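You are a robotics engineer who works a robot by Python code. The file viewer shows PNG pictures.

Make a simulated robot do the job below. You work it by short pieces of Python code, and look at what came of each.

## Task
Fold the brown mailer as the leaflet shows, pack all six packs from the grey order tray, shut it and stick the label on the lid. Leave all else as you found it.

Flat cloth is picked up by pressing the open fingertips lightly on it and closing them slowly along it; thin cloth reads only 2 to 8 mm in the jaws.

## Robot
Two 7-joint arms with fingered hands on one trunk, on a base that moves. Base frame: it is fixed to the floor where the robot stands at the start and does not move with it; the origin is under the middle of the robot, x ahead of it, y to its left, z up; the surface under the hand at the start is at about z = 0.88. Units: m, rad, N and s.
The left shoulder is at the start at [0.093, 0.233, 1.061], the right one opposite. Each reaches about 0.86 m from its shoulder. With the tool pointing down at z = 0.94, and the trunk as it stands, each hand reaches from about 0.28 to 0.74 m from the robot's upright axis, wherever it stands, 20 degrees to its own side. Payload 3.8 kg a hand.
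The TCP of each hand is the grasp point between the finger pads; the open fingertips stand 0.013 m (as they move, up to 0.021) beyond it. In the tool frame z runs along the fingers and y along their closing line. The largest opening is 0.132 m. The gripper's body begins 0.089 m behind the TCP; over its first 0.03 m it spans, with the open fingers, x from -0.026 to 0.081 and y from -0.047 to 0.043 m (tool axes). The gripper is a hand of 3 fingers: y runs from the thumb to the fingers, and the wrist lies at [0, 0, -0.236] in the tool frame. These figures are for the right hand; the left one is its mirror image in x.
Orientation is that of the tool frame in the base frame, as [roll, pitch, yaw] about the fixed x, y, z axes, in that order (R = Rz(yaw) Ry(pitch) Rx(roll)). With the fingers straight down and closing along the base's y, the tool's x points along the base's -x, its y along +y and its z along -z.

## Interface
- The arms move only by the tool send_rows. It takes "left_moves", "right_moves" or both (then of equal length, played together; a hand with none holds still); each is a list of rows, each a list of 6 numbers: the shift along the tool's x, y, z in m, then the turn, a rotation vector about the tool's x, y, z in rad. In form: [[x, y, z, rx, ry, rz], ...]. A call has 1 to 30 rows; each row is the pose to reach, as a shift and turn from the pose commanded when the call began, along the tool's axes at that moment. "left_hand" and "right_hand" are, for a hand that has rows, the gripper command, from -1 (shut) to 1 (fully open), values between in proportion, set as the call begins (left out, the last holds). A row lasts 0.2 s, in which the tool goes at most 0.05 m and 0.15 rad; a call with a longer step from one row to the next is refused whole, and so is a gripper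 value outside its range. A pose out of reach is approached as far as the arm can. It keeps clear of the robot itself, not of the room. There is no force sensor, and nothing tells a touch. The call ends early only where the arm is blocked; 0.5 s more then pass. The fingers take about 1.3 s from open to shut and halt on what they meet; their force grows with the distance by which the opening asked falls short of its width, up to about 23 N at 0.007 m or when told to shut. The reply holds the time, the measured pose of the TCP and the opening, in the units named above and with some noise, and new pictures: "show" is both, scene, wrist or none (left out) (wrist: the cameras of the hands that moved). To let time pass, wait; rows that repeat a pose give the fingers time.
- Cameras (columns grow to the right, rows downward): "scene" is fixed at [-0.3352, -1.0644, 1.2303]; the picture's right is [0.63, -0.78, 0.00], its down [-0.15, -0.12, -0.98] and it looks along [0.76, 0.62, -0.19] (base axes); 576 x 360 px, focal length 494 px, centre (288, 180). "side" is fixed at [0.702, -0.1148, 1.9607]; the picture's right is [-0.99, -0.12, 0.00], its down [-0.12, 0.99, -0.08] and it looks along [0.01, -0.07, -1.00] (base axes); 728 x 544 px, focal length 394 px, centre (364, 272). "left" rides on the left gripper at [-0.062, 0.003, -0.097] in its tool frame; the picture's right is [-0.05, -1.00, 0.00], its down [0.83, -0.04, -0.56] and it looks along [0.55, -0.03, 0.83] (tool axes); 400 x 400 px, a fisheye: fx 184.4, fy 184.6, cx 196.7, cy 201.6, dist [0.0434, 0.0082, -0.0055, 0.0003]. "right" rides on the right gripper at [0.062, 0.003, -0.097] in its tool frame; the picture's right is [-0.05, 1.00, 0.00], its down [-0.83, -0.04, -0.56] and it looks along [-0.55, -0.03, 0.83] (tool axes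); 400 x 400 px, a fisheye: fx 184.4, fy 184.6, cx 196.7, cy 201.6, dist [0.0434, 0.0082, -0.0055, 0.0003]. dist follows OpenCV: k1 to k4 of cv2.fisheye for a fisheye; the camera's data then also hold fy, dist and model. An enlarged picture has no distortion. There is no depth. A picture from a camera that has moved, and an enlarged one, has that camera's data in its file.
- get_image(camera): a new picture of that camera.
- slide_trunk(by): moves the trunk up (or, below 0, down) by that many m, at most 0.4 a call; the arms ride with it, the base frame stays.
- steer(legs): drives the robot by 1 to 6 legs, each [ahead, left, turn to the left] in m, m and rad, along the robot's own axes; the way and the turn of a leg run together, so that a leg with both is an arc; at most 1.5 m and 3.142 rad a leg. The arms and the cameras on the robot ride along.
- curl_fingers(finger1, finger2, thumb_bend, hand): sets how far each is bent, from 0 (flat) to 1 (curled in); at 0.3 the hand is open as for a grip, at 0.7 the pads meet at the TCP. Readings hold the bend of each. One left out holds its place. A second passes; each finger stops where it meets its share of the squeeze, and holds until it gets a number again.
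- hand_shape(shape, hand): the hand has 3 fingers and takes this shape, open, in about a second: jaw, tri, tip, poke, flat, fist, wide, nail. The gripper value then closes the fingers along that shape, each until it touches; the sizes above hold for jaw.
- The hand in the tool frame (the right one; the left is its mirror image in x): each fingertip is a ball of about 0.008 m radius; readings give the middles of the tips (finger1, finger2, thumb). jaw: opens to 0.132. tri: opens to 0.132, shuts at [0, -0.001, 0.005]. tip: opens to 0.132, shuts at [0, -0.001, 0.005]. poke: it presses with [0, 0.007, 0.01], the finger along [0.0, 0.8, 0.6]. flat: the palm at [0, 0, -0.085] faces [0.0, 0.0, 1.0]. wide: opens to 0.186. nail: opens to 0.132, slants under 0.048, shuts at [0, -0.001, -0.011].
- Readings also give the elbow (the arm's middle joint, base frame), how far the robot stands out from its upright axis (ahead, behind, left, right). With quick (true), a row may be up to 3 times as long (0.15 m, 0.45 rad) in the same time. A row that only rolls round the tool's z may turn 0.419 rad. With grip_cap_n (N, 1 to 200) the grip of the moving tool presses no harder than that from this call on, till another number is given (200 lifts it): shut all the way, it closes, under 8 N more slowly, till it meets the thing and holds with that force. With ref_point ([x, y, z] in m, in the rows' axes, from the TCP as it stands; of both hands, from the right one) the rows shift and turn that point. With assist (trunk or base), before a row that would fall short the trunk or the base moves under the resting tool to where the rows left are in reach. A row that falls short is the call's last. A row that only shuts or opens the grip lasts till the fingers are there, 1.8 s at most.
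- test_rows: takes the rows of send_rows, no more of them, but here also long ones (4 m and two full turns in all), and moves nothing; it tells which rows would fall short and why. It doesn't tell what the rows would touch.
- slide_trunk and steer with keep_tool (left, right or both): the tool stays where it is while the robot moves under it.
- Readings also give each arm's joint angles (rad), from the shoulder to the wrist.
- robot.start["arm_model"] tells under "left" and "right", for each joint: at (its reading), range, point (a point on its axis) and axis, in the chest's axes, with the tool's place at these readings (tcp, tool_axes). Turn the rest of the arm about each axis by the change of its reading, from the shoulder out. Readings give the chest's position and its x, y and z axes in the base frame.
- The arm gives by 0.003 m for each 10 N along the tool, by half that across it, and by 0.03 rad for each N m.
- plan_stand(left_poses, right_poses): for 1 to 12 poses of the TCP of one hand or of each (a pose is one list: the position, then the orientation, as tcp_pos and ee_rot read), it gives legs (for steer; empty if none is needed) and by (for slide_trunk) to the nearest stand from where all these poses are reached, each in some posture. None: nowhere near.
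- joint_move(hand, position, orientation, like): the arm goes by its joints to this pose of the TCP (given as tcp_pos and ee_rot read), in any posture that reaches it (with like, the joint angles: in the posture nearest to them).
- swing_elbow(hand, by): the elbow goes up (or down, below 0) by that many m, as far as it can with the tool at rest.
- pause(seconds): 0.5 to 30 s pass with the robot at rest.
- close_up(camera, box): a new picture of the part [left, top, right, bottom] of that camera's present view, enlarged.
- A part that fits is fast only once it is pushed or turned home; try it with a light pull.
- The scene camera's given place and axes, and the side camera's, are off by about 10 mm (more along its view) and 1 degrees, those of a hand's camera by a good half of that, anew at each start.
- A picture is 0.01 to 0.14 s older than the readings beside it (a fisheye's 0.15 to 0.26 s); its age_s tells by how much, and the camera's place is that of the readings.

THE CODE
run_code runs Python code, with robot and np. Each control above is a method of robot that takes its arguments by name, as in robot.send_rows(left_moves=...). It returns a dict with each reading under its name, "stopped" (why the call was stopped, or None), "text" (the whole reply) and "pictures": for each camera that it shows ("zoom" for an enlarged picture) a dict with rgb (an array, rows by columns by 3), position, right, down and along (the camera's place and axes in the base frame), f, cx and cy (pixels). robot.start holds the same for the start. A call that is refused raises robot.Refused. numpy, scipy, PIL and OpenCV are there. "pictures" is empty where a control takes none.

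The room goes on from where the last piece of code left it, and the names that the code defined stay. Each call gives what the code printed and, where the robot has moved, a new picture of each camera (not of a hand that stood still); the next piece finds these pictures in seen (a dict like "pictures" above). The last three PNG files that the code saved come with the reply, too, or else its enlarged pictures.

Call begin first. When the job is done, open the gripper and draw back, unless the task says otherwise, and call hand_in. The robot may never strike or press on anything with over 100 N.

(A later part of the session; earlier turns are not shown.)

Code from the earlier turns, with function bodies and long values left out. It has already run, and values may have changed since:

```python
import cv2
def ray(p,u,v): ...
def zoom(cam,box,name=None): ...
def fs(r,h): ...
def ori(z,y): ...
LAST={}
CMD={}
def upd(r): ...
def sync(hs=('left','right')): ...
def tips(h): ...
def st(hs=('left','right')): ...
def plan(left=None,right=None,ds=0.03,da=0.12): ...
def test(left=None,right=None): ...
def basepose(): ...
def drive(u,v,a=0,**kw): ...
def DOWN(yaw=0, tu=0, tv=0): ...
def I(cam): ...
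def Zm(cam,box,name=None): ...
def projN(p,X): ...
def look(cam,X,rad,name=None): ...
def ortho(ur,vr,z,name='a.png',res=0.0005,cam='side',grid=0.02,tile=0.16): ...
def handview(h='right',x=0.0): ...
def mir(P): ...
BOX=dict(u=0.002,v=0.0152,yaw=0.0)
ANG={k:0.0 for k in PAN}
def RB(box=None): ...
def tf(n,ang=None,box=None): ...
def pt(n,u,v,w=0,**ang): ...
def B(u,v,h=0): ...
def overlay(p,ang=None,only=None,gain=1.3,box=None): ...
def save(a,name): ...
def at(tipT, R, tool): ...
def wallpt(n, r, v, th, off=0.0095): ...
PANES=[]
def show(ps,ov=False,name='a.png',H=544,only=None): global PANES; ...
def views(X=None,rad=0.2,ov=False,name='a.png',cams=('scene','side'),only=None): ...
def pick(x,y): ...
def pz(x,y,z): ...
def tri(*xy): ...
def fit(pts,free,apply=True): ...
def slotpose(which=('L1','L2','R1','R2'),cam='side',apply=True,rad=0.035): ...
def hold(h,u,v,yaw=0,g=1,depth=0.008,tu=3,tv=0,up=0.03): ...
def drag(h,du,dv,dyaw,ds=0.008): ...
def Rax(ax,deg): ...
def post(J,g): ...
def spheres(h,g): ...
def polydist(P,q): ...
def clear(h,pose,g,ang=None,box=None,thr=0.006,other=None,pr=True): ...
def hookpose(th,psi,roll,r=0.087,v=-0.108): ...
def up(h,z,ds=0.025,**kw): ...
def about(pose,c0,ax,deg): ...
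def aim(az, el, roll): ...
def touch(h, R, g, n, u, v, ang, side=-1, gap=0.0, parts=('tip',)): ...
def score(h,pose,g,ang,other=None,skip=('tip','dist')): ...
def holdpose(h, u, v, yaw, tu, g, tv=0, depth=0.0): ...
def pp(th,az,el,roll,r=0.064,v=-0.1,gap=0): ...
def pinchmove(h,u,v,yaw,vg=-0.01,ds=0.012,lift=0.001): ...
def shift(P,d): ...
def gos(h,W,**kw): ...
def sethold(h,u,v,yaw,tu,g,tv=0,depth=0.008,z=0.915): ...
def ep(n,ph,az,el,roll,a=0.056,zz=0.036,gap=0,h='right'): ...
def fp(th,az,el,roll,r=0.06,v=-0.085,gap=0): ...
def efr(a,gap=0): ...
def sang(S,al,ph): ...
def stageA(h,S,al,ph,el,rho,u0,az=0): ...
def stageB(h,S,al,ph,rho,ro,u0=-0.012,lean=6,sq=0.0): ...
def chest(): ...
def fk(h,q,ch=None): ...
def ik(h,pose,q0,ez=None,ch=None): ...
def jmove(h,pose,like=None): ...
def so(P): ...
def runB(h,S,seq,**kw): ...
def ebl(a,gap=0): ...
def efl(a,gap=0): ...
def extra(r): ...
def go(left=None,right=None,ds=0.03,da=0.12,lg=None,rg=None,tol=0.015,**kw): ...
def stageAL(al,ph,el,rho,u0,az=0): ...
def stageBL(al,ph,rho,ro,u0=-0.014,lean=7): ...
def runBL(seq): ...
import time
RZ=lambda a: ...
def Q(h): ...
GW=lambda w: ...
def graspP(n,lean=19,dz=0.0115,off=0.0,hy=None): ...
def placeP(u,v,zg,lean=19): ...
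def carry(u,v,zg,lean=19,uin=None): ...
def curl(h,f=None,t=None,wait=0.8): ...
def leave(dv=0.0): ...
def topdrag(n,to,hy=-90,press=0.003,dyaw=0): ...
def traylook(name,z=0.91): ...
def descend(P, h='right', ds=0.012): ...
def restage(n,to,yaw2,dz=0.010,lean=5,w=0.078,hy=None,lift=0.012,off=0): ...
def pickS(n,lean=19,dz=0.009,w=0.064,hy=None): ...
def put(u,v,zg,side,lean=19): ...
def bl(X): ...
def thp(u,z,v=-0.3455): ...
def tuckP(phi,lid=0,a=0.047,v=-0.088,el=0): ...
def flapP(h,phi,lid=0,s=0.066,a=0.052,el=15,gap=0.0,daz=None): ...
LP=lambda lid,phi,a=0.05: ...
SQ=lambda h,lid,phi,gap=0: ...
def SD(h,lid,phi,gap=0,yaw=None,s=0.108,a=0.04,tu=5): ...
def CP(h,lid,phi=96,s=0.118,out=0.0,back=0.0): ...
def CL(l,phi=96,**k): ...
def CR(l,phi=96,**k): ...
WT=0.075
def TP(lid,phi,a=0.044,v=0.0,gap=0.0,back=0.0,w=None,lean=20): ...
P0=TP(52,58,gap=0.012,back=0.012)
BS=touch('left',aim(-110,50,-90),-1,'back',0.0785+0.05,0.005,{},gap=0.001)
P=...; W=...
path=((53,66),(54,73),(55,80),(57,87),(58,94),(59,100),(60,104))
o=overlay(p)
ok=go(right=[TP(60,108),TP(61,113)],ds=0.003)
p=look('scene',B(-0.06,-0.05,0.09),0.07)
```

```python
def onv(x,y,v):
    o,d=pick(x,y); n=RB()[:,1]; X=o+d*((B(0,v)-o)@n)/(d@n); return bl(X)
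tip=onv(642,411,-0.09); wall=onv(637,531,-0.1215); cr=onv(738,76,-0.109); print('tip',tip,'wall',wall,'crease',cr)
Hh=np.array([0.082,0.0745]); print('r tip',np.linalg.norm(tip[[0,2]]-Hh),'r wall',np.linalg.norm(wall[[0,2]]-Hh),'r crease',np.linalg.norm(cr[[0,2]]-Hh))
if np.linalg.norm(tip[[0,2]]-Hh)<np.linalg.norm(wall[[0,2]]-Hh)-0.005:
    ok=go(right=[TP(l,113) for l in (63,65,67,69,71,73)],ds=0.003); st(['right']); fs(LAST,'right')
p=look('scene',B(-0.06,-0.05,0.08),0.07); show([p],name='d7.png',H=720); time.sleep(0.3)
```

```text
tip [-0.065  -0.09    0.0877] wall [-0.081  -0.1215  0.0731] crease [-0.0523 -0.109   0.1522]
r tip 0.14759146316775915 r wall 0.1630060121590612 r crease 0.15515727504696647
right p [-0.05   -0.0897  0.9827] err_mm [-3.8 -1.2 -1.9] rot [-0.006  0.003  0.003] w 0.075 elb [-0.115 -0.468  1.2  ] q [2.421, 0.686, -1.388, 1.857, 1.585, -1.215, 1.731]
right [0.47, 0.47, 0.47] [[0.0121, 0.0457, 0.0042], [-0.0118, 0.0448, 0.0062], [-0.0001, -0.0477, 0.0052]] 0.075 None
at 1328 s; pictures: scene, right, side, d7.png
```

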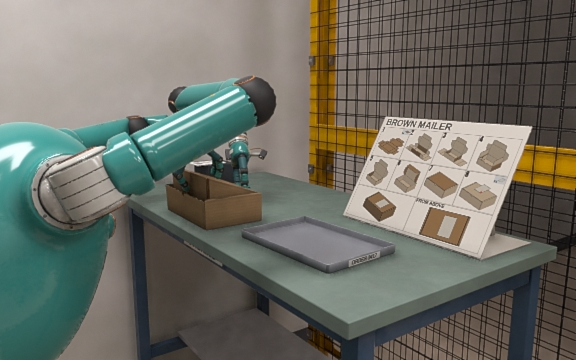

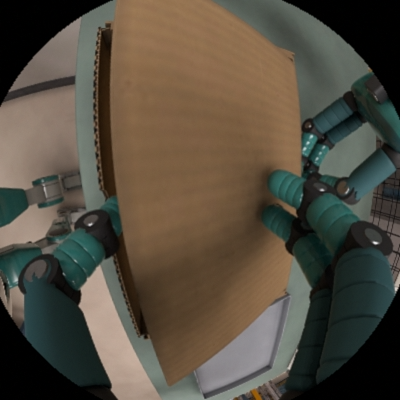

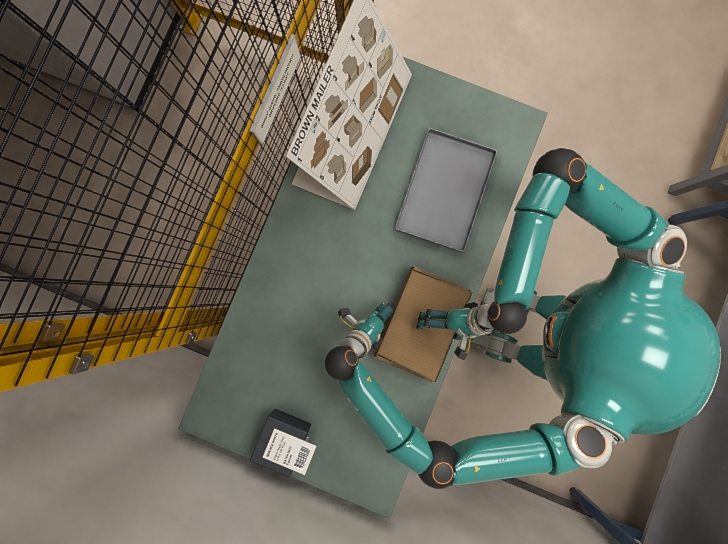

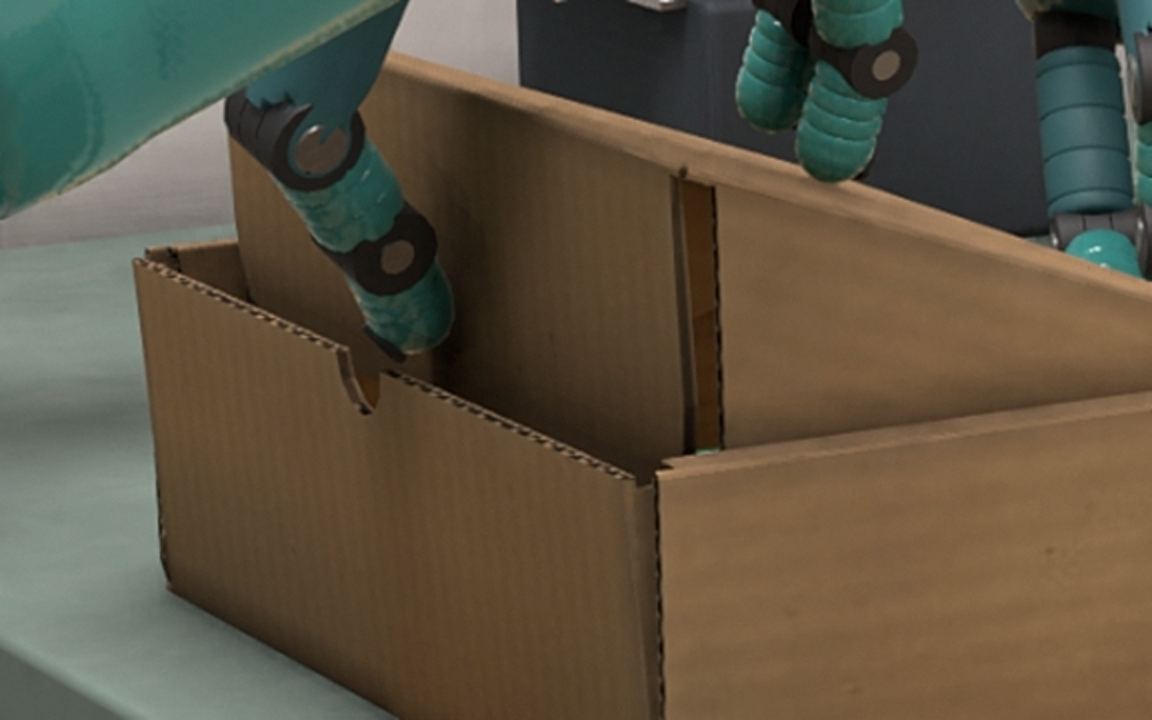

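```python
SF={nm:c for nm,c,r in spheres('right',GW(WT)) if nm.endswith('tip')}
def LPz(lid,s,R,v=None,press=0.0):
    Rl,tl=tf('lid',dict(lid=lid)); return at(Rl@np.array([0.1515+s,VF,-0.0095+press])+tl,R,SF['f2tip'])
P=CMD['right']; Rl,tl=tf('lid',dict(lid=73)); qf=Rl.T@(P[0]+P[1]@SF['f2tip']-tl); print(qf); VF=qf[1]; s0=qf[0]-0.1515
R0=P[1]; R1=Rax(RB()[:,1],8)@R0; R2=Rax(RB()[:,1],12)@R0
W=[LPz(73,s0+0.012,Rax(RB()[:,1],4)@R0),LPz(73,s0+0.03,R1),LPz(73,0.12,R2)]
for w in W: print(bl(w[0]+w[1]@SF['thtip']))
ok=go(right=W,ds=0.006); st(['right'])
p1=look('scene',B(-0.04,-0.04,0.07),0.09)
ok=ok and go(right=[LPz(l,0.12,R2) for l in (76,79,82)],ds=0.003); st(); fs(LAST,'right')
p2=look('scene',B(-0.04,-0.04,0.07),0.09); show([p1,p2],name='d7.png'); time.sleep(0.3)
```

```text
[ 0.2223 -0.0109 -0.0095]
[-0.0819  0.      0.0918]
[-0.1     0.      0.1042]
[-0.1187  0.      0.117 ]
right p [-0.0951 -0.0887  1.0092] err_mm [-2.2 -1.  -1.6] rot [-0.002 -0.006  0.005] w 0.0761 elb [-0.117 -0.468  1.207] q [2.454, 0.691, -1.304, 1.812, 1.84, -1.276, 1.702]
left p [ 0.0836 -0.0893  0.9393] err_mm [ 0.1 -1.5 -0.6] rot [-0.001  0.001  0.   ] w 0.0 elb [-0.135  0.178  1.094] q [1.988, 1.047, -1.272, 1.131, -0.801, 1.529, -1.4]
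right p [-0.1024 -0.0886  0.9905] err_mm [-3.2 -1.  -2.5] rot [-0.002 -0.004  0.008] w 0.0754 elb [-0.115 -0.466  1.2  ] q [2.431, 0.689, -1.319, 1.859, 1.803, -1.248, 1.742]
right [0.47, 0.48, 0.47] [[0.0121, 0.0457, 0.0042], [-0.0118, 0.0447, 0.0041], [0.0003, -0.0468, 0.0031]] 0.0754 None
at 1332 s; pictures: scene, right, side, d7.png
```

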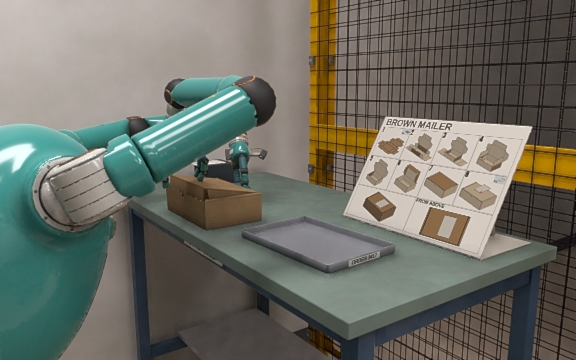

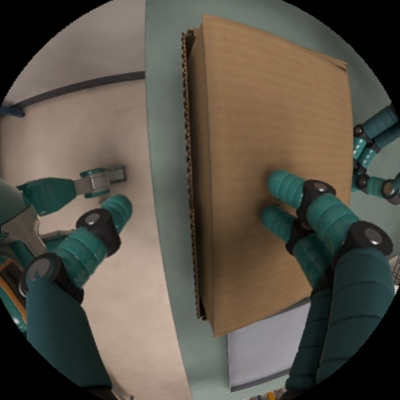

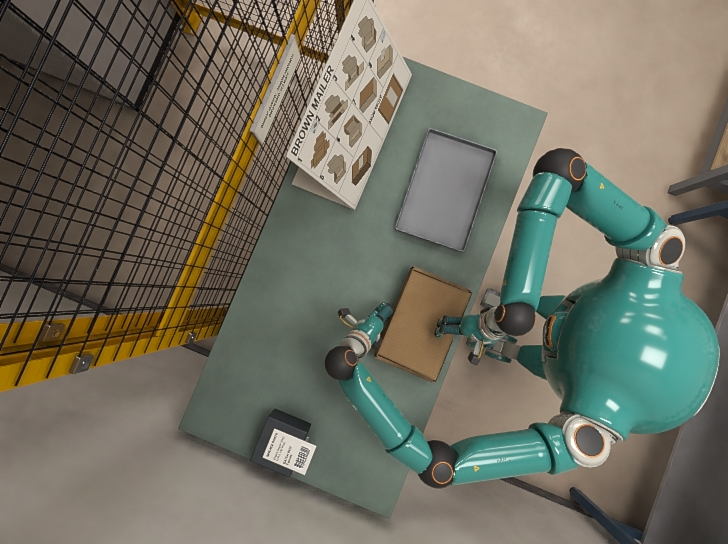

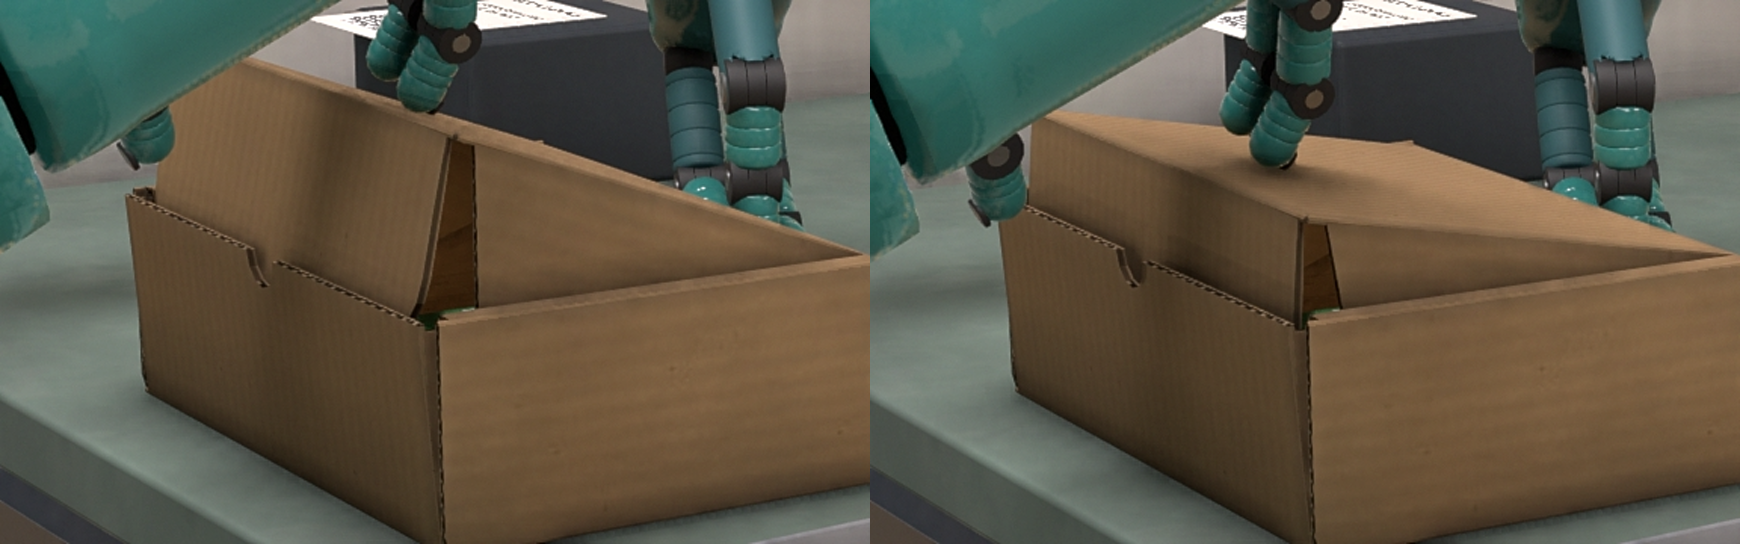

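```python
ok=go(right=[LPz(l,0.12,R2) for l in (85,88,90.5,92.7)],ds=0.003); st(); fs(LAST,'right'); print(tips('right'))
ANG.update(lid=92.7,tuck=88)
p1=look('scene',B(-0.02,-0.02,0.06),0.1); p2=look('side',B(0,0,0.07),0.17); show([p1,p2],name='d7.png'); time.sleep(0.3)
```

```text
left p [ 0.0835 -0.0894  0.9393] err_mm [ 0.  -1.7 -0.6] rot [-0.001  0.001  0.   ] w 0.0 elb [-0.135  0.178  1.094] q [1.988, 1.047, -1.272, 1.131, -0.801, 1.529, -1.4]
right p [-0.1039 -0.0888  0.968 ] err_mm [-0.8 -1.3 -2.9] rot [-0.002 -0.004  0.006] w 0.076 elb [-0.108 -0.466  1.19 ] q [2.402, 0.681, -1.342, 1.895, 1.756, -1.218, 1.777]
right [0.47, 0.47, 0.47] [[0.0121, 0.0457, 0.0042], [-0.0117, 0.0451, 0.0059], [0.0003, -0.0468, 0.0031]] 0.076 None
[[-0.0585 -0.0765  0.9744]
 [-0.058  -0.0983  0.9647]
 [-0.1498 -0.0869  0.9588]]
at 1335 s; pictures: scene, right, side, d7.png
```

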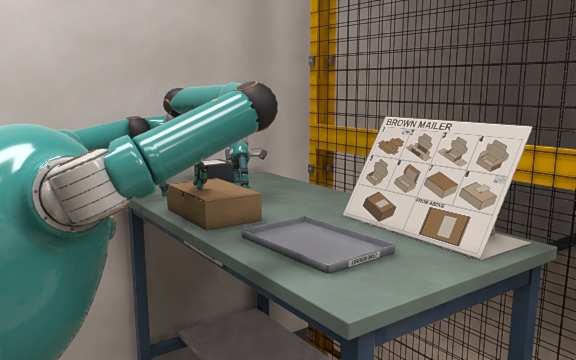

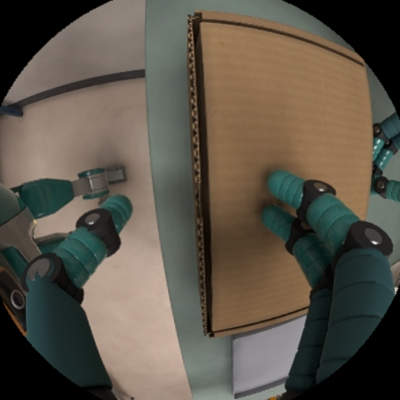

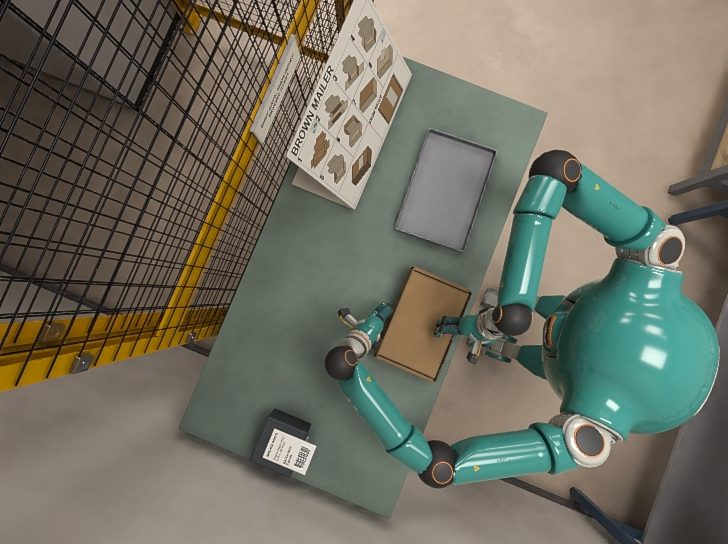

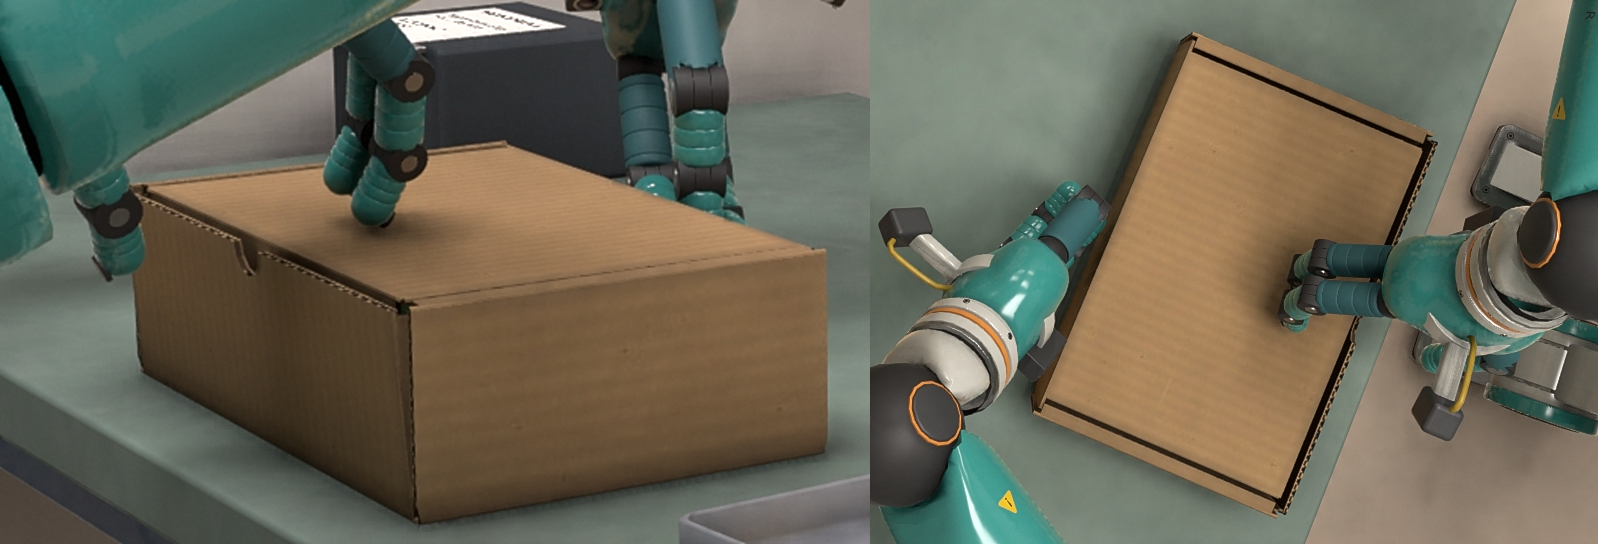

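```python
P=CMD['left']
ok=go(left=[(P[0]+[0.02,0,0],P[1]),(P[0]+[0.03,0.03,0.08],P[1])],ds=0.02)
W=[(np.array([0.06,0.10,1.06]),aim(-70,60,-80)),(np.array([-0.05,0.14,1.07]),DOWN(0,15))]
r=test(left=W)
if r['text'].startswith('every'): ok=go(left=W)
upd(robot.pause(seconds=30))
P=CMD['right']; ok=go(right=(P[0]+[0,0,0.02],P[1]),ds=0.002); st()
p1=look('scene',B(-0.02,-0.02,0.06),0.1); upd(robot.pause(seconds=10)); p2=look('scene',B(-0.02,-0.02,0.06),0.1); show([p1,p2],name='d7.png'); time.sleep(0.3)
```

```text
every row is in reach
left fingertips at the last pose, as now bent (base frame): [[0.595, 0.162, 1.069], [0.573, 0.17, 1.063], [0.583, 0.164, 1.067]]
left p [-0.0498  0.1399  1.0664] err_mm [ 0.2 -0.1 -3.6] rot [-0.002  0.002  0.   ] w 0.0 elb [-0.323  0.308  1.171] q [2.311, 1.791, -1.218, 1.944, -1.257, 1.759, -0.852]
right p [-0.1054 -0.0878  0.9877] err_mm [-2.3 -0.3 -3.2] rot [-0.003 -0.     0.005] w 0.0752 elb [-0.113 -0.465  1.2  ] q [2.416, 0.684, -1.316, 1.873, 1.791, -1.244, 1.759]
at 1381 s; pictures: scene, right, left, side, d7.png
```

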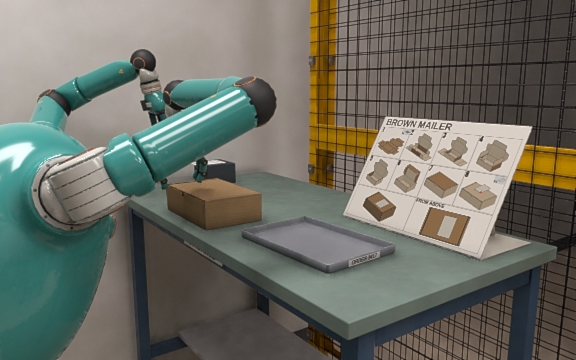

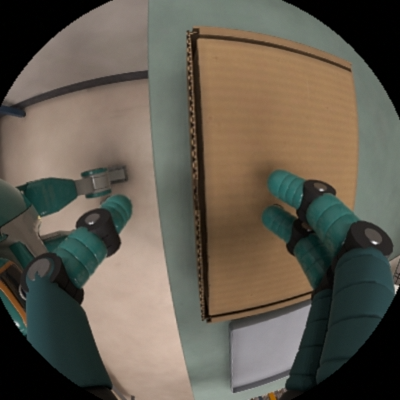

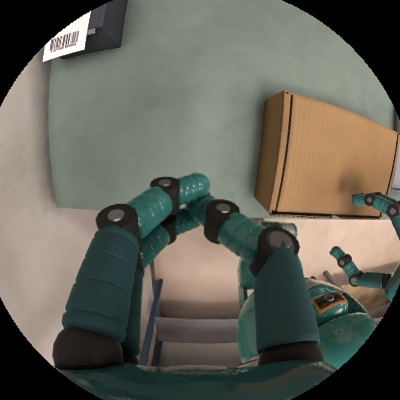

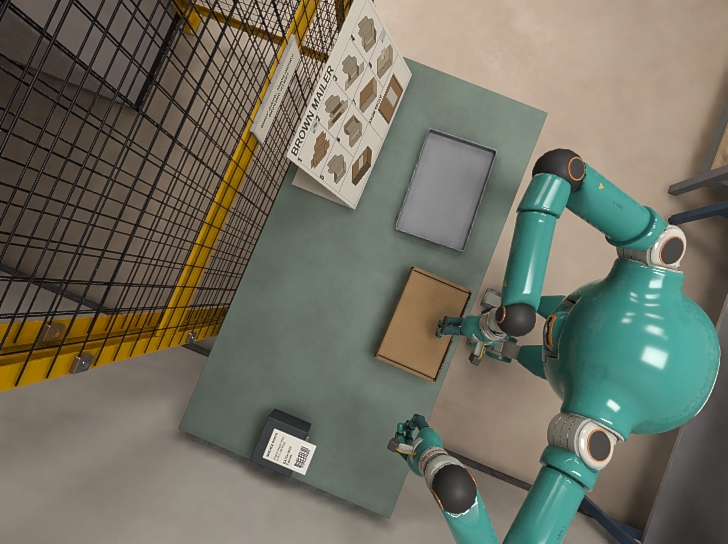

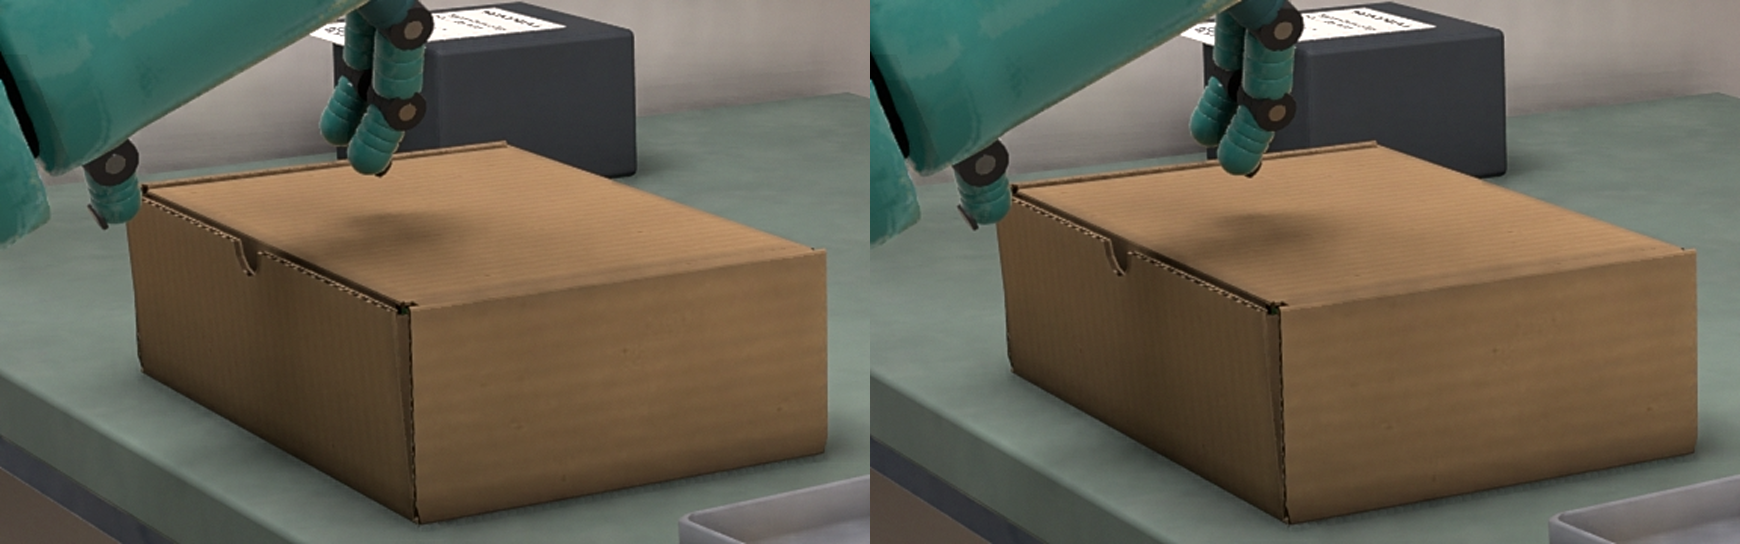

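```python
P=CMD['right']
ok=go(right=[(P[0]+[0,0,0.06],P[1]),(np.array([-0.05,-0.36,1.06]),DOWN(-30,15))])
XL=np.array([0.17,0.33,0.95])
views(XL,0.11,cams=('scene','side'),name='d7.png'); PAN_L=list(PANES)
p=zoom('scene',[412,195,492,245]); save(cv2.resize(p['rgb'],None,fx=2,fy=2,interpolation=cv2.INTER_CUBIC),'d8.png')
p=look('left',XL,0.1); save(cv2.resize(np.clip(p['rgb']*1.5,0,255).astype(np.uint8),None,fx=2,fy=2,interpolation=cv2.INTER_CUBIC),'d9.png'); time.sleep(0.3)
```

```text
at 1384 s; pictures: scene, right, side, d7.png, d8.png, d9.png
```

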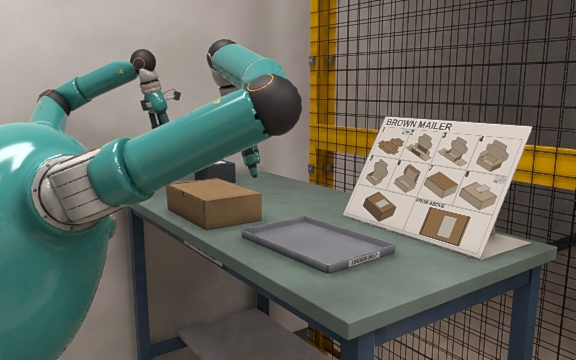

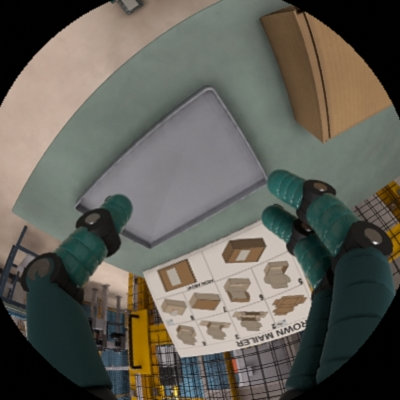

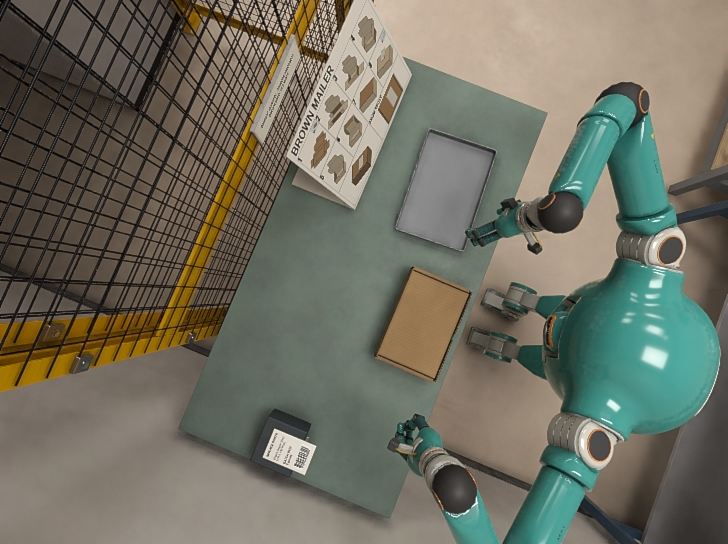

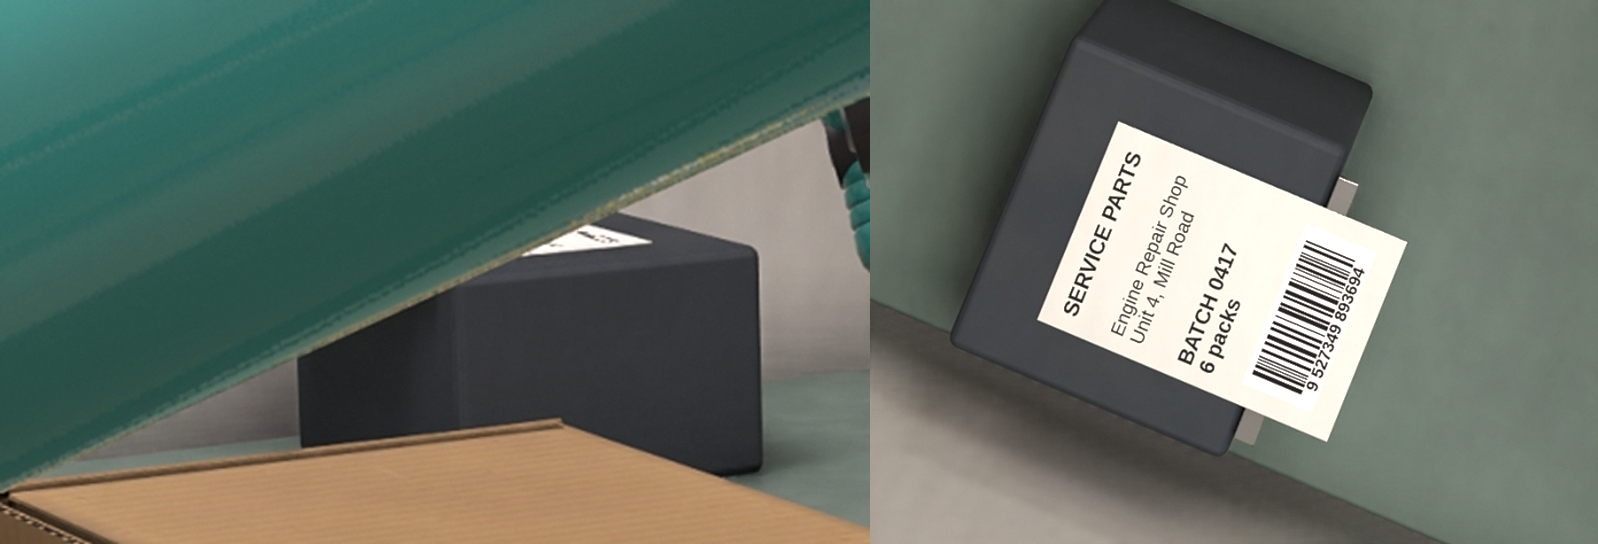

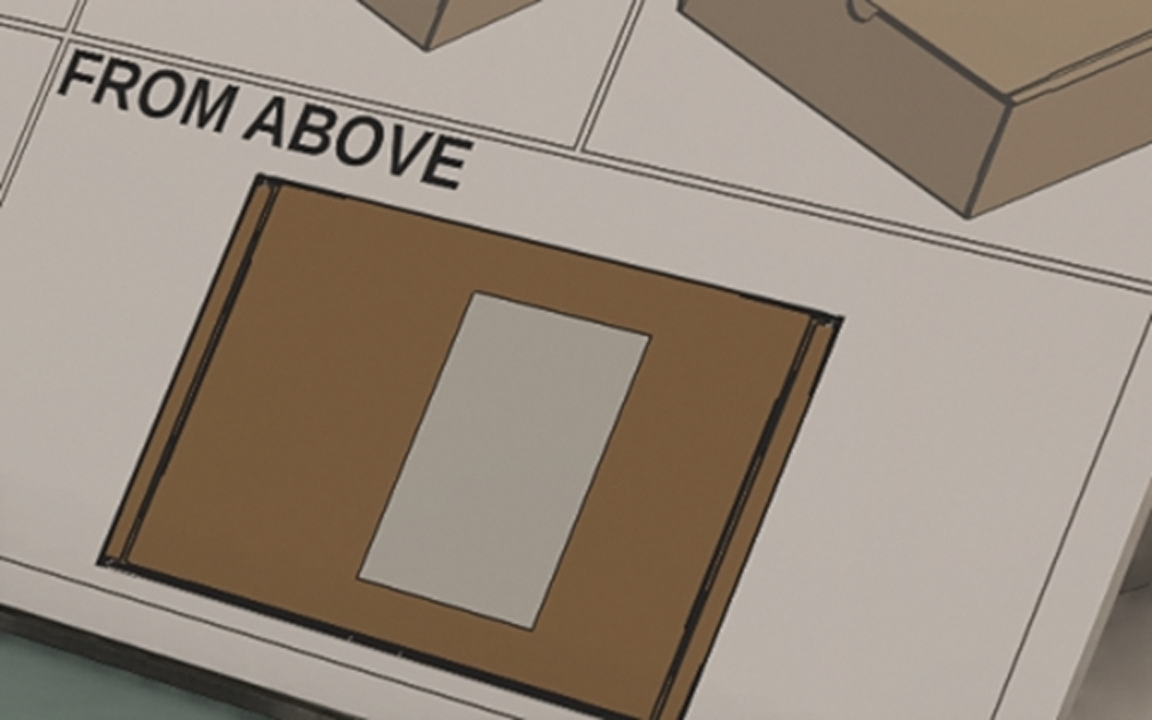

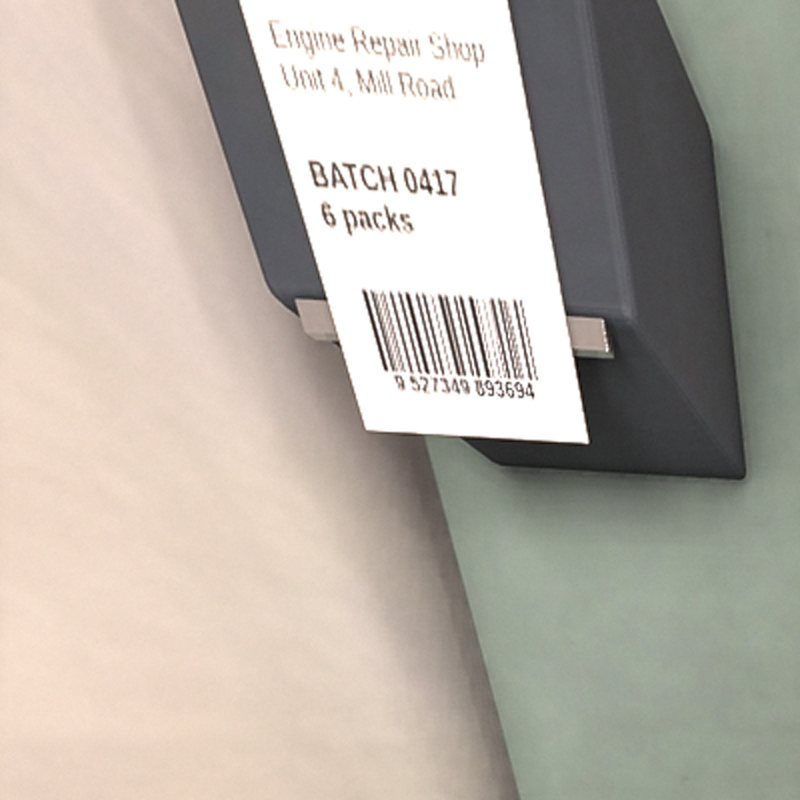

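```python
pl=look('left',XL,0.1); ps=PAN_L[1][2]
def tri2(*rs):
    A=np.zeros((3,3)); b=np.zeros(3)
    for o,d in rs: M=np.eye(3)-np.outer(d,d); A+=M; b+=M@o
    X=np.linalg.solve(A,b); print(np.round(X,4),[round(1000*float(np.linalg.norm(np.cross(X-o,d))),1) for o,d in rs]); return X
PANES=PAN_L
rl=lambda x,y: ray(pl,(x+0.5)/2-0.5,(y+0.5)/2-0.5)
c1=tri2(pick(1407,241),rl(588,443)); c2=tri2(pick(1327,441),rl(366,430)); c3=tri2(pick(1119,121),pick(653,241))
bar=tri2(pick(1358,184),rl(609,350)); tri2(pick(1339,178),rl(605,319))
zl=np.mean([c1[2],c2[2]]); print([np.round(pz(x,y,zl),4) for x,y in ((1407,241),(1327,441),(1038,320),(1119,121))])
p=zoom('scene',[408,200,488,250]); img=cv2.resize(p['rgb'],None,fx=2,fy=2,interpolation=cv2.INTER_CUBIC); save(img,'d8.png'); time.sleep(0.3)
```

```text
[0.1156 0.2956 0.9545] [1.3, 1.3]
[0.115  0.3706 0.9556] [1.4, 1.4]
[0.2288 0.2929 0.9595] [0.1, 0.1]
[0.14   0.2837 0.9536] [0.9, 0.9]
[0.1474 0.284  0.9535] [0.4, 0.4]
[array([0.1162, 0.2941, 0.955 ]), array([0.1159, 0.3697, 0.955 ]), array([0.2289, 0.3702, 0.955 ]), array([0.2292, 0.2945, 0.955 ])]
at 1384 s; pictures: d8.png
```

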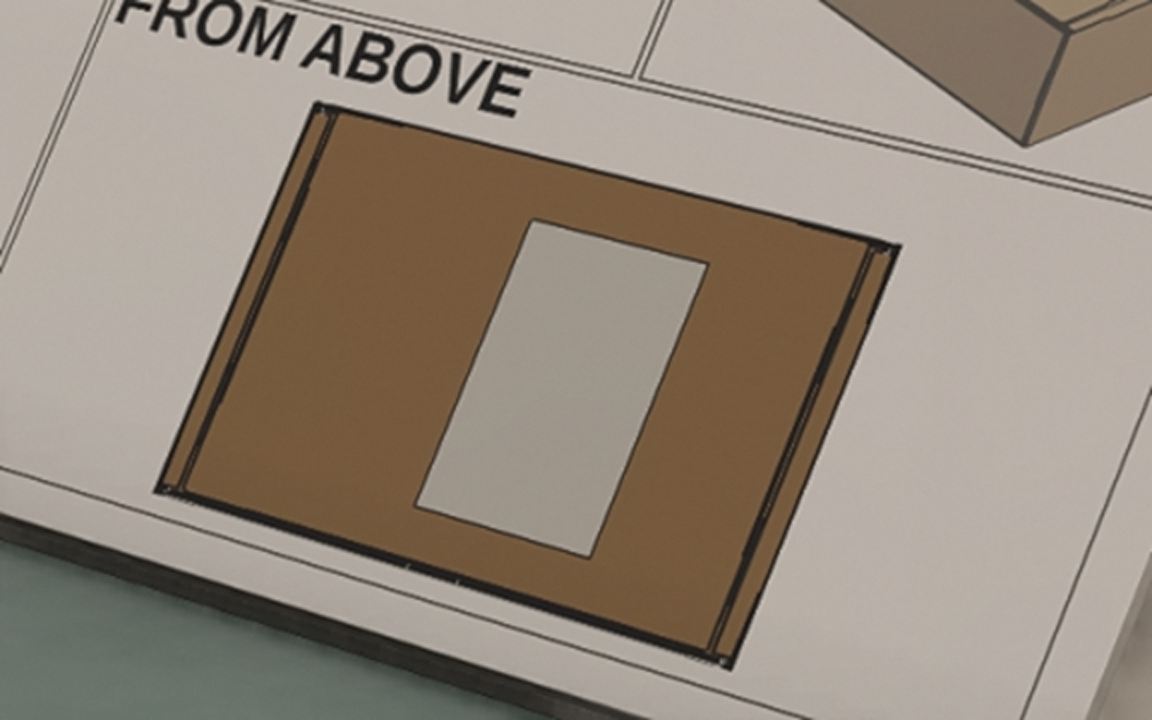

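```python
Hm=cv2.getPerspectiveTransform(np.float32([[316,102],[901,246],[731,669],[155,491]]),np.float32([[0.08,0.126],[0.08,-0.126],[-0.081,-0.126],[-0.081,0.126]]))
LT=cv2.perspectiveTransform(np.float32([[[532,219],[709,264],[591,558],[415,506]]]),Hm)[0]; print(np.round(LT,4),LT.mean(0))
print(basepose(), chest()[0])
for h in ('left','right'):
  for az,el in ((0,20),(0,35),(20,30),(40,30)):
    for roll in (90,-90):
        P=(np.array([0.123,0.332,0.957]),aim(az,el,roll)); q,d,e=ik(h,P,Q(h),ez=1.05); print(h,az,el,roll,np.round(q,2),np.round(d,3),e)
  break
```

```text
[[ 0.0567  0.0178]
 [ 0.0567 -0.0577]
 [-0.0577 -0.0582]
 [-0.058   0.0177]] [-0.0006 -0.0201]
[-0.5028 -0.2202  0.0063] [-0.4585 -0.2179  1.0562]
left 0 20 90 [ 2.77  2.04 -2.56  1.7  -2.27  0.1  -2.29] [0.001 0.   ] [-0.388   0.3334  1.1182]
left 0 20 -90 [ 2.77  2.04 -2.56  1.7   0.86 -0.1  -2.29] [0.001 0.   ] [-0.388   0.3334  1.1182]
left 0 35 90 [ 2.89  1.96 -2.56  1.61 -1.5   0.44 -2.99] [0.001 0.005] [-0.3678  0.3276  1.1366]
left 0 35 -90 [ 2.89  1.96 -2.56  1.6  -1.48  0.44  0.12] [0.001 0.001] [-0.3674  0.3275  1.1369]
left 20 30 90 [ 0.52  1.62  0.08  1.78 -2.32  0.89 -2.2 ] [0. 0.] [-0.3591  0.3397  1.05  ]
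left 20 30 -90 [ 0.52  1.62  0.08  1.78 -2.32  0.89  0.94] [0. 0.] [-0.3591  0.3397  1.05  ]
left 40 30 90 [ 1.01  1.58 -0.39  1.82 -2.54  1.3  -1.83] [0. 0.] [-0.3081  0.325   1.0501]
left 40 30 -90 [ 1.01  1.58 -0.39  1.82 -2.54  1.3   1.31] [0. 0.] [-0.3081  0.3251  1.05  ]
at 1384 s; pictures: none, as the robot has not moved
```

```python
def chat(u,v,a):
    b=basepose(); cp,cR=chest(); Qz=RZ(np.degrees(a-b[2])); return (np.array([u,v,0])+Qz@(cp-np.r_[b[:2],0]),Qz@cR)
AZ=15
RG=RZ(AZ)@ori(np.array([np.cos(np.radians(8)),0,-np.sin(np.radians(8))]),np.array([0,0,1.]))
print(np.round(RG,2))
PG=at([0.125,0.332,0.9575],RG,[0,0,0.004])
RP=Rax([0,1,0],8)@RZ(BOX['yaw'])@RG; PP=at(B(-0.049,-0.02,0.102),RP,[0,0,0.004])
PRs=(B(0.035,-0.02,0.088),aim(55,45,60))
for q0 in ([0.52,1.62,0.08,1.78,-2.32,0.89,-2.2],[1.6,1.5,-1.0,1.8,0.5,-0.9,-1.0],[2.3,1.8,-1.6,1.8,-1.8,0.8,-2.5]):
    for ez in (1.0,1.12):
        q,d,e=ik('left',PG,np.array(q0),ez=ez,ch=chat(-0.52,-0.26,0)); print('pick',np.round(q,2),np.round(d,3),e)
        for st_ in ((-0.66,-0.33,0.3),):
            q2,d,e=ik('left',PP,q,ez=ez,ch=chat(*st_)); print('   place',st_,np.round(q2,2),np.round(d,3),e)
q,d,e=ik('right',PRs,Q('right'),ez=1.15,ch=chat(-0.66,-0.33,0.3)); print('right',np.round(q,2),np.round(d,3),e)
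clear('right',PRs,-0.8,other=('left',PP,-1),thr=0.02); clear('left',PP,-1,thr=0.02); print(Q('left'))
```

```text
[[-0.26  0.13  0.96]
 [ 0.97  0.04  0.26]
 [ 0.    0.99 -0.14]]
pick [ 0.37  1.34  0.24  1.71 -2.85  0.51 -2.1 ] [0.001 0.004] [-0.4017  0.2944  0.9646]
   place (-0.66, -0.33, 0.3) [ 1.96  0.87 -1.33  2.09 -2.85  1.58 -1.54] [0.001 0.007] [-0.386   0.1192  1.0717]
pick [ 0.35  1.39  0.22  1.7  -2.85  0.49 -2.04] [0.002 0.015] [-0.4023  0.2979  0.9791]
   place (-0.66, -0.33, 0.3) [ 2.14  0.9  -1.55  2.1  -2.79  1.53 -1.37] [0. 0.] [-0.3862  0.1115  1.1199]
pick [ 0.32  1.46  0.16  1.7   0.14 -0.48  1.33] [0. 0.] [-0.4022  0.3014  0.9998]
   place (-0.66, -0.33, 0.3) [ 1.72  0.79 -1.05  2.09  0.16 -1.64  1.36] [0. 0.] [-0.389   0.1144  0.9999]
pick [ 0.75  1.88 -0.68  1.73 -0.36 -0.54  2.3 ] [0. 0.] [-0.3738  0.2903  1.1203]
   place (-0.66, -0.33, 0.3) [ 2.14  0.89 -1.55  2.1   0.35 -1.53  1.78] [0. 0.] [-0.3862  0.1114  1.1199]
pick [ 0.37  1.34  0.24  1.71 -2.85  0.51 -2.1 ] [0.001 0.004] [-0.4017  0.2944  0.9646]
   place (-0.66, -0.33, 0.3) [ 1.96  0.87 -1.33  2.09 -2.85  1.58 -1.54] [0.001 0.007] [-0.386   0.1192  1.0717]
pick [ 0.35  1.39  0.22  1.7  -2.85  0.49 -2.04] [0.002 0.015] [-0.4023  0.2979  0.9791]
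   place (-0.66, -0.33, 0.3) [ 2.14  0.9  -1.55  2.1  -2.79  1.53 -1.37] [0. 0.] [-0.3862  0.1115  1.1199]
right [ 2.24  0.88 -1.55  1.41  1.5  -0.78 -0.01] [0. 0.] [-0.1913 -0.5218  1.15  ]
    thtip/lid:-5 thdist/lid:-4 cam/o_f1mid:-0 thmid/lid:2 cam/o_f1prox:2 f1tip/lid:3 f1dist/lid:8 cam/o_f1dist:12 f2tip/lid:12
    thmid/front:2 thmid/tuck:6 thmid/lid:6 thdist/tuck:8 thdist/lid:8 thdist/front:13 thtip/lid:15 thprox/front:16
[ 2.311  1.791 -1.218  1.944 -1.257  1.759 -0.852]
at 1384 s; pictures: none, as the robot has not moved
```

```python
drive(-0.68,-0.29,0); sync()
Pf=(np.array([-0.10,0.16,1.10]),RZ(10)@RG)
q,d,e=ik('left',Pf,np.array([1.6,1.6,-1.0,1.9,0.0,-0.8,1.8]),ez=1.1); print(np.round(q,2),d,e)
# where would a straight joint path lead?
q0=Q('left')
for s in np.linspace(0,1,9):
    p,R,pts=fk('left',q0+(q-q0)*s); print(np.round(p,3),np.round(pts[3],3),np.round(pts[5],3))
```

```text
base [-0.672  -0.2836  0.0023] None
[ 2.96  1.98 -2.36  2.31  0.33 -1.25  1.58] (np.float64(0.0004931012259461637), np.float64(0.0012016185786598251)) [-0.5373  0.2589  1.1415]
[-0.218  0.067  1.069] [-0.49   0.239  1.174] [-0.279  0.068  1.298]
[-0.202 -0.018  1.072] [-0.497  0.241  1.174] [-0.279  0.066  1.279]
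[-0.191 -0.088  1.104] [-0.504  0.244  1.173] [-0.28   0.066  1.26 ]
[-0.174 -0.126  1.155] [-0.511  0.246  1.17 ] [-0.282  0.066  1.239]
[-0.144 -0.122  1.205] [-0.517  0.249  1.167] [-0.286  0.067  1.219]
[-0.107 -0.077  1.233] [-0.523  0.252  1.162] [-0.291  0.067  1.197]
[-0.076 -0.003  1.224] [-0.529  0.254  1.156] [-0.297  0.066  1.176]
[-0.069  0.083  1.175] [-0.533  0.257  1.149] [-0.304  0.065  1.154]
[-0.1   0.16  1.1 ] [-0.537  0.259  1.142] [-0.313  0.062  1.133]
at 1386 s; pictures: scene, right, left, side
```

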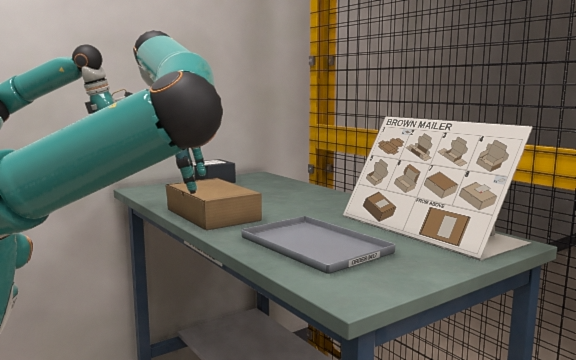

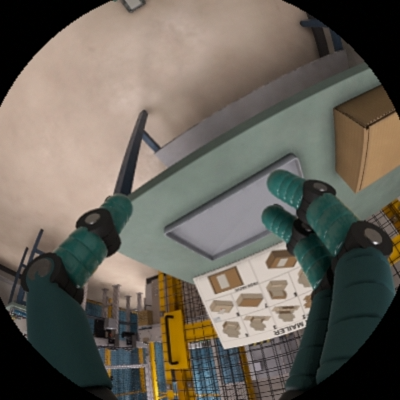

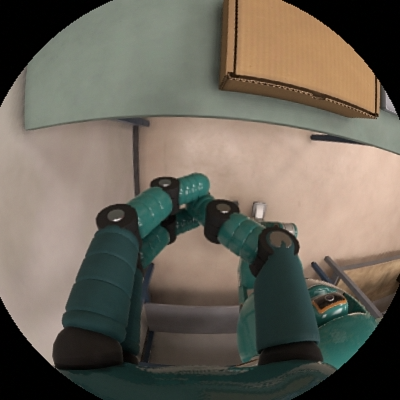

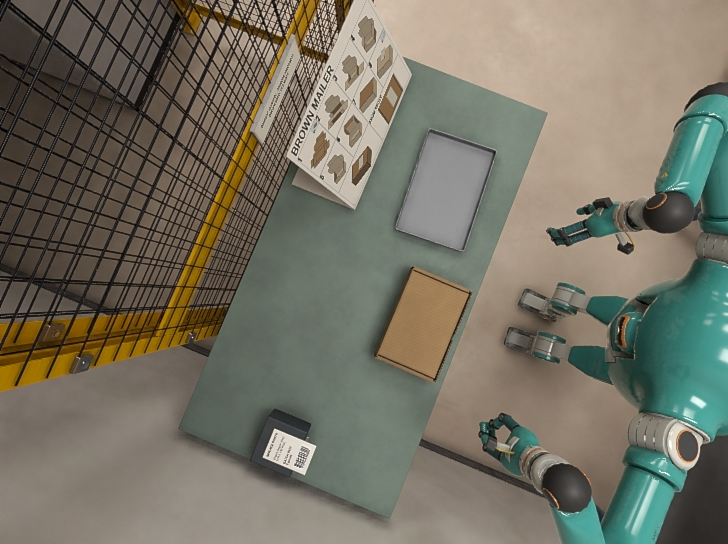

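```python
Pf=(np.array([0.03,0.17,1.08]),RZ(5)@RG)
for ez in (1.0,1.08):
    q,d,e=ik('left',Pf,np.array([1.7,1.3,-1.0,1.7,0.0,-0.8,1.8]),ez=ez); print(np.round(q,2),np.round(d,4),e)
qf=q
for s in np.linspace(0,1,7):
    p,R,pts=fk('left',q0+(qf-q0)*s); print(np.round(p,3),np.round(pts[3],3),np.round(pts[5],3))
for st_ in ((-0.64,-0.25,0),(-0.62,-0.2,0),(-0.66,-0.2,0)):
    for ez in (1.0,1.08):
        q,d,e=ik('left',PG,qf,ez=ez,ch=chat(*st_)); print('pick',st_,np.round(q,2),np.round(d,3),e)
```

```text
[ 1.12  1.33 -0.22  1.82  0.29 -1.1   1.04] [0. 0.] [-0.4289  0.2299  1.0001]
[ 1.39  1.58 -0.71  1.83  0.33 -1.01  1.36] [0. 0.] [-0.4452  0.2422  1.0801]
[-0.218  0.067  1.069] [-0.49   0.239  1.174] [-0.279  0.068  1.298]
[-0.182 -0.048  1.081] [-0.477  0.238  1.166] [-0.258  0.066  1.274]
[-0.146 -0.123  1.14 ] [-0.466  0.237  1.154] [-0.238  0.066  1.247]
[-0.09  -0.128  1.209] [-0.456  0.237  1.139] [-0.221  0.069  1.217]
[-0.019 -0.059  1.237] [-0.449  0.238  1.121] [-0.207  0.073  1.184]
[0.035 0.055 1.191] [-0.445  0.24   1.102] [-0.196  0.08   1.149]
[0.03 0.17 1.08] [-0.445  0.242  1.08 ] [-0.19   0.09   1.113]
pick (-0.64, -0.25, 0) [ 1.09  1.38 -0.53  1.25  0.2  -0.37  1.24] [0. 0.] [-0.4038  0.2676  1.    ]
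pick (-0.64, -0.25, 0) [ 1.62  1.54 -1.43  1.27 -0.24 -0.38  2.12] [0. 0.] [-0.3904  0.264   1.0798]
pick (-0.62, -0.2, 0) [ 1.01  1.41 -0.49  1.49  0.09 -0.56  1.37] [0. 0.] [-0.3987  0.3252  1.    ]
pick (-0.62, -0.2, 0) [ 1.52  1.59 -1.29  1.51 -0.12 -0.56  1.95] [0. 0.] [-0.3857  0.3223  1.0799]
pick (-0.66, -0.2, 0) [ 1.21  1.33 -0.65  1.3   0.11 -0.49  1.34] [0. 0.] [-0.4018  0.3046  1.    ]
pick (-0.66, -0.2, 0) [ 1.7   1.48 -1.48  1.31 -0.12 -0.49  2.  ] [0. 0.] [-0.3888  0.3004  1.0798]
at 1386 s; pictures: none, as the robot has not moved
```

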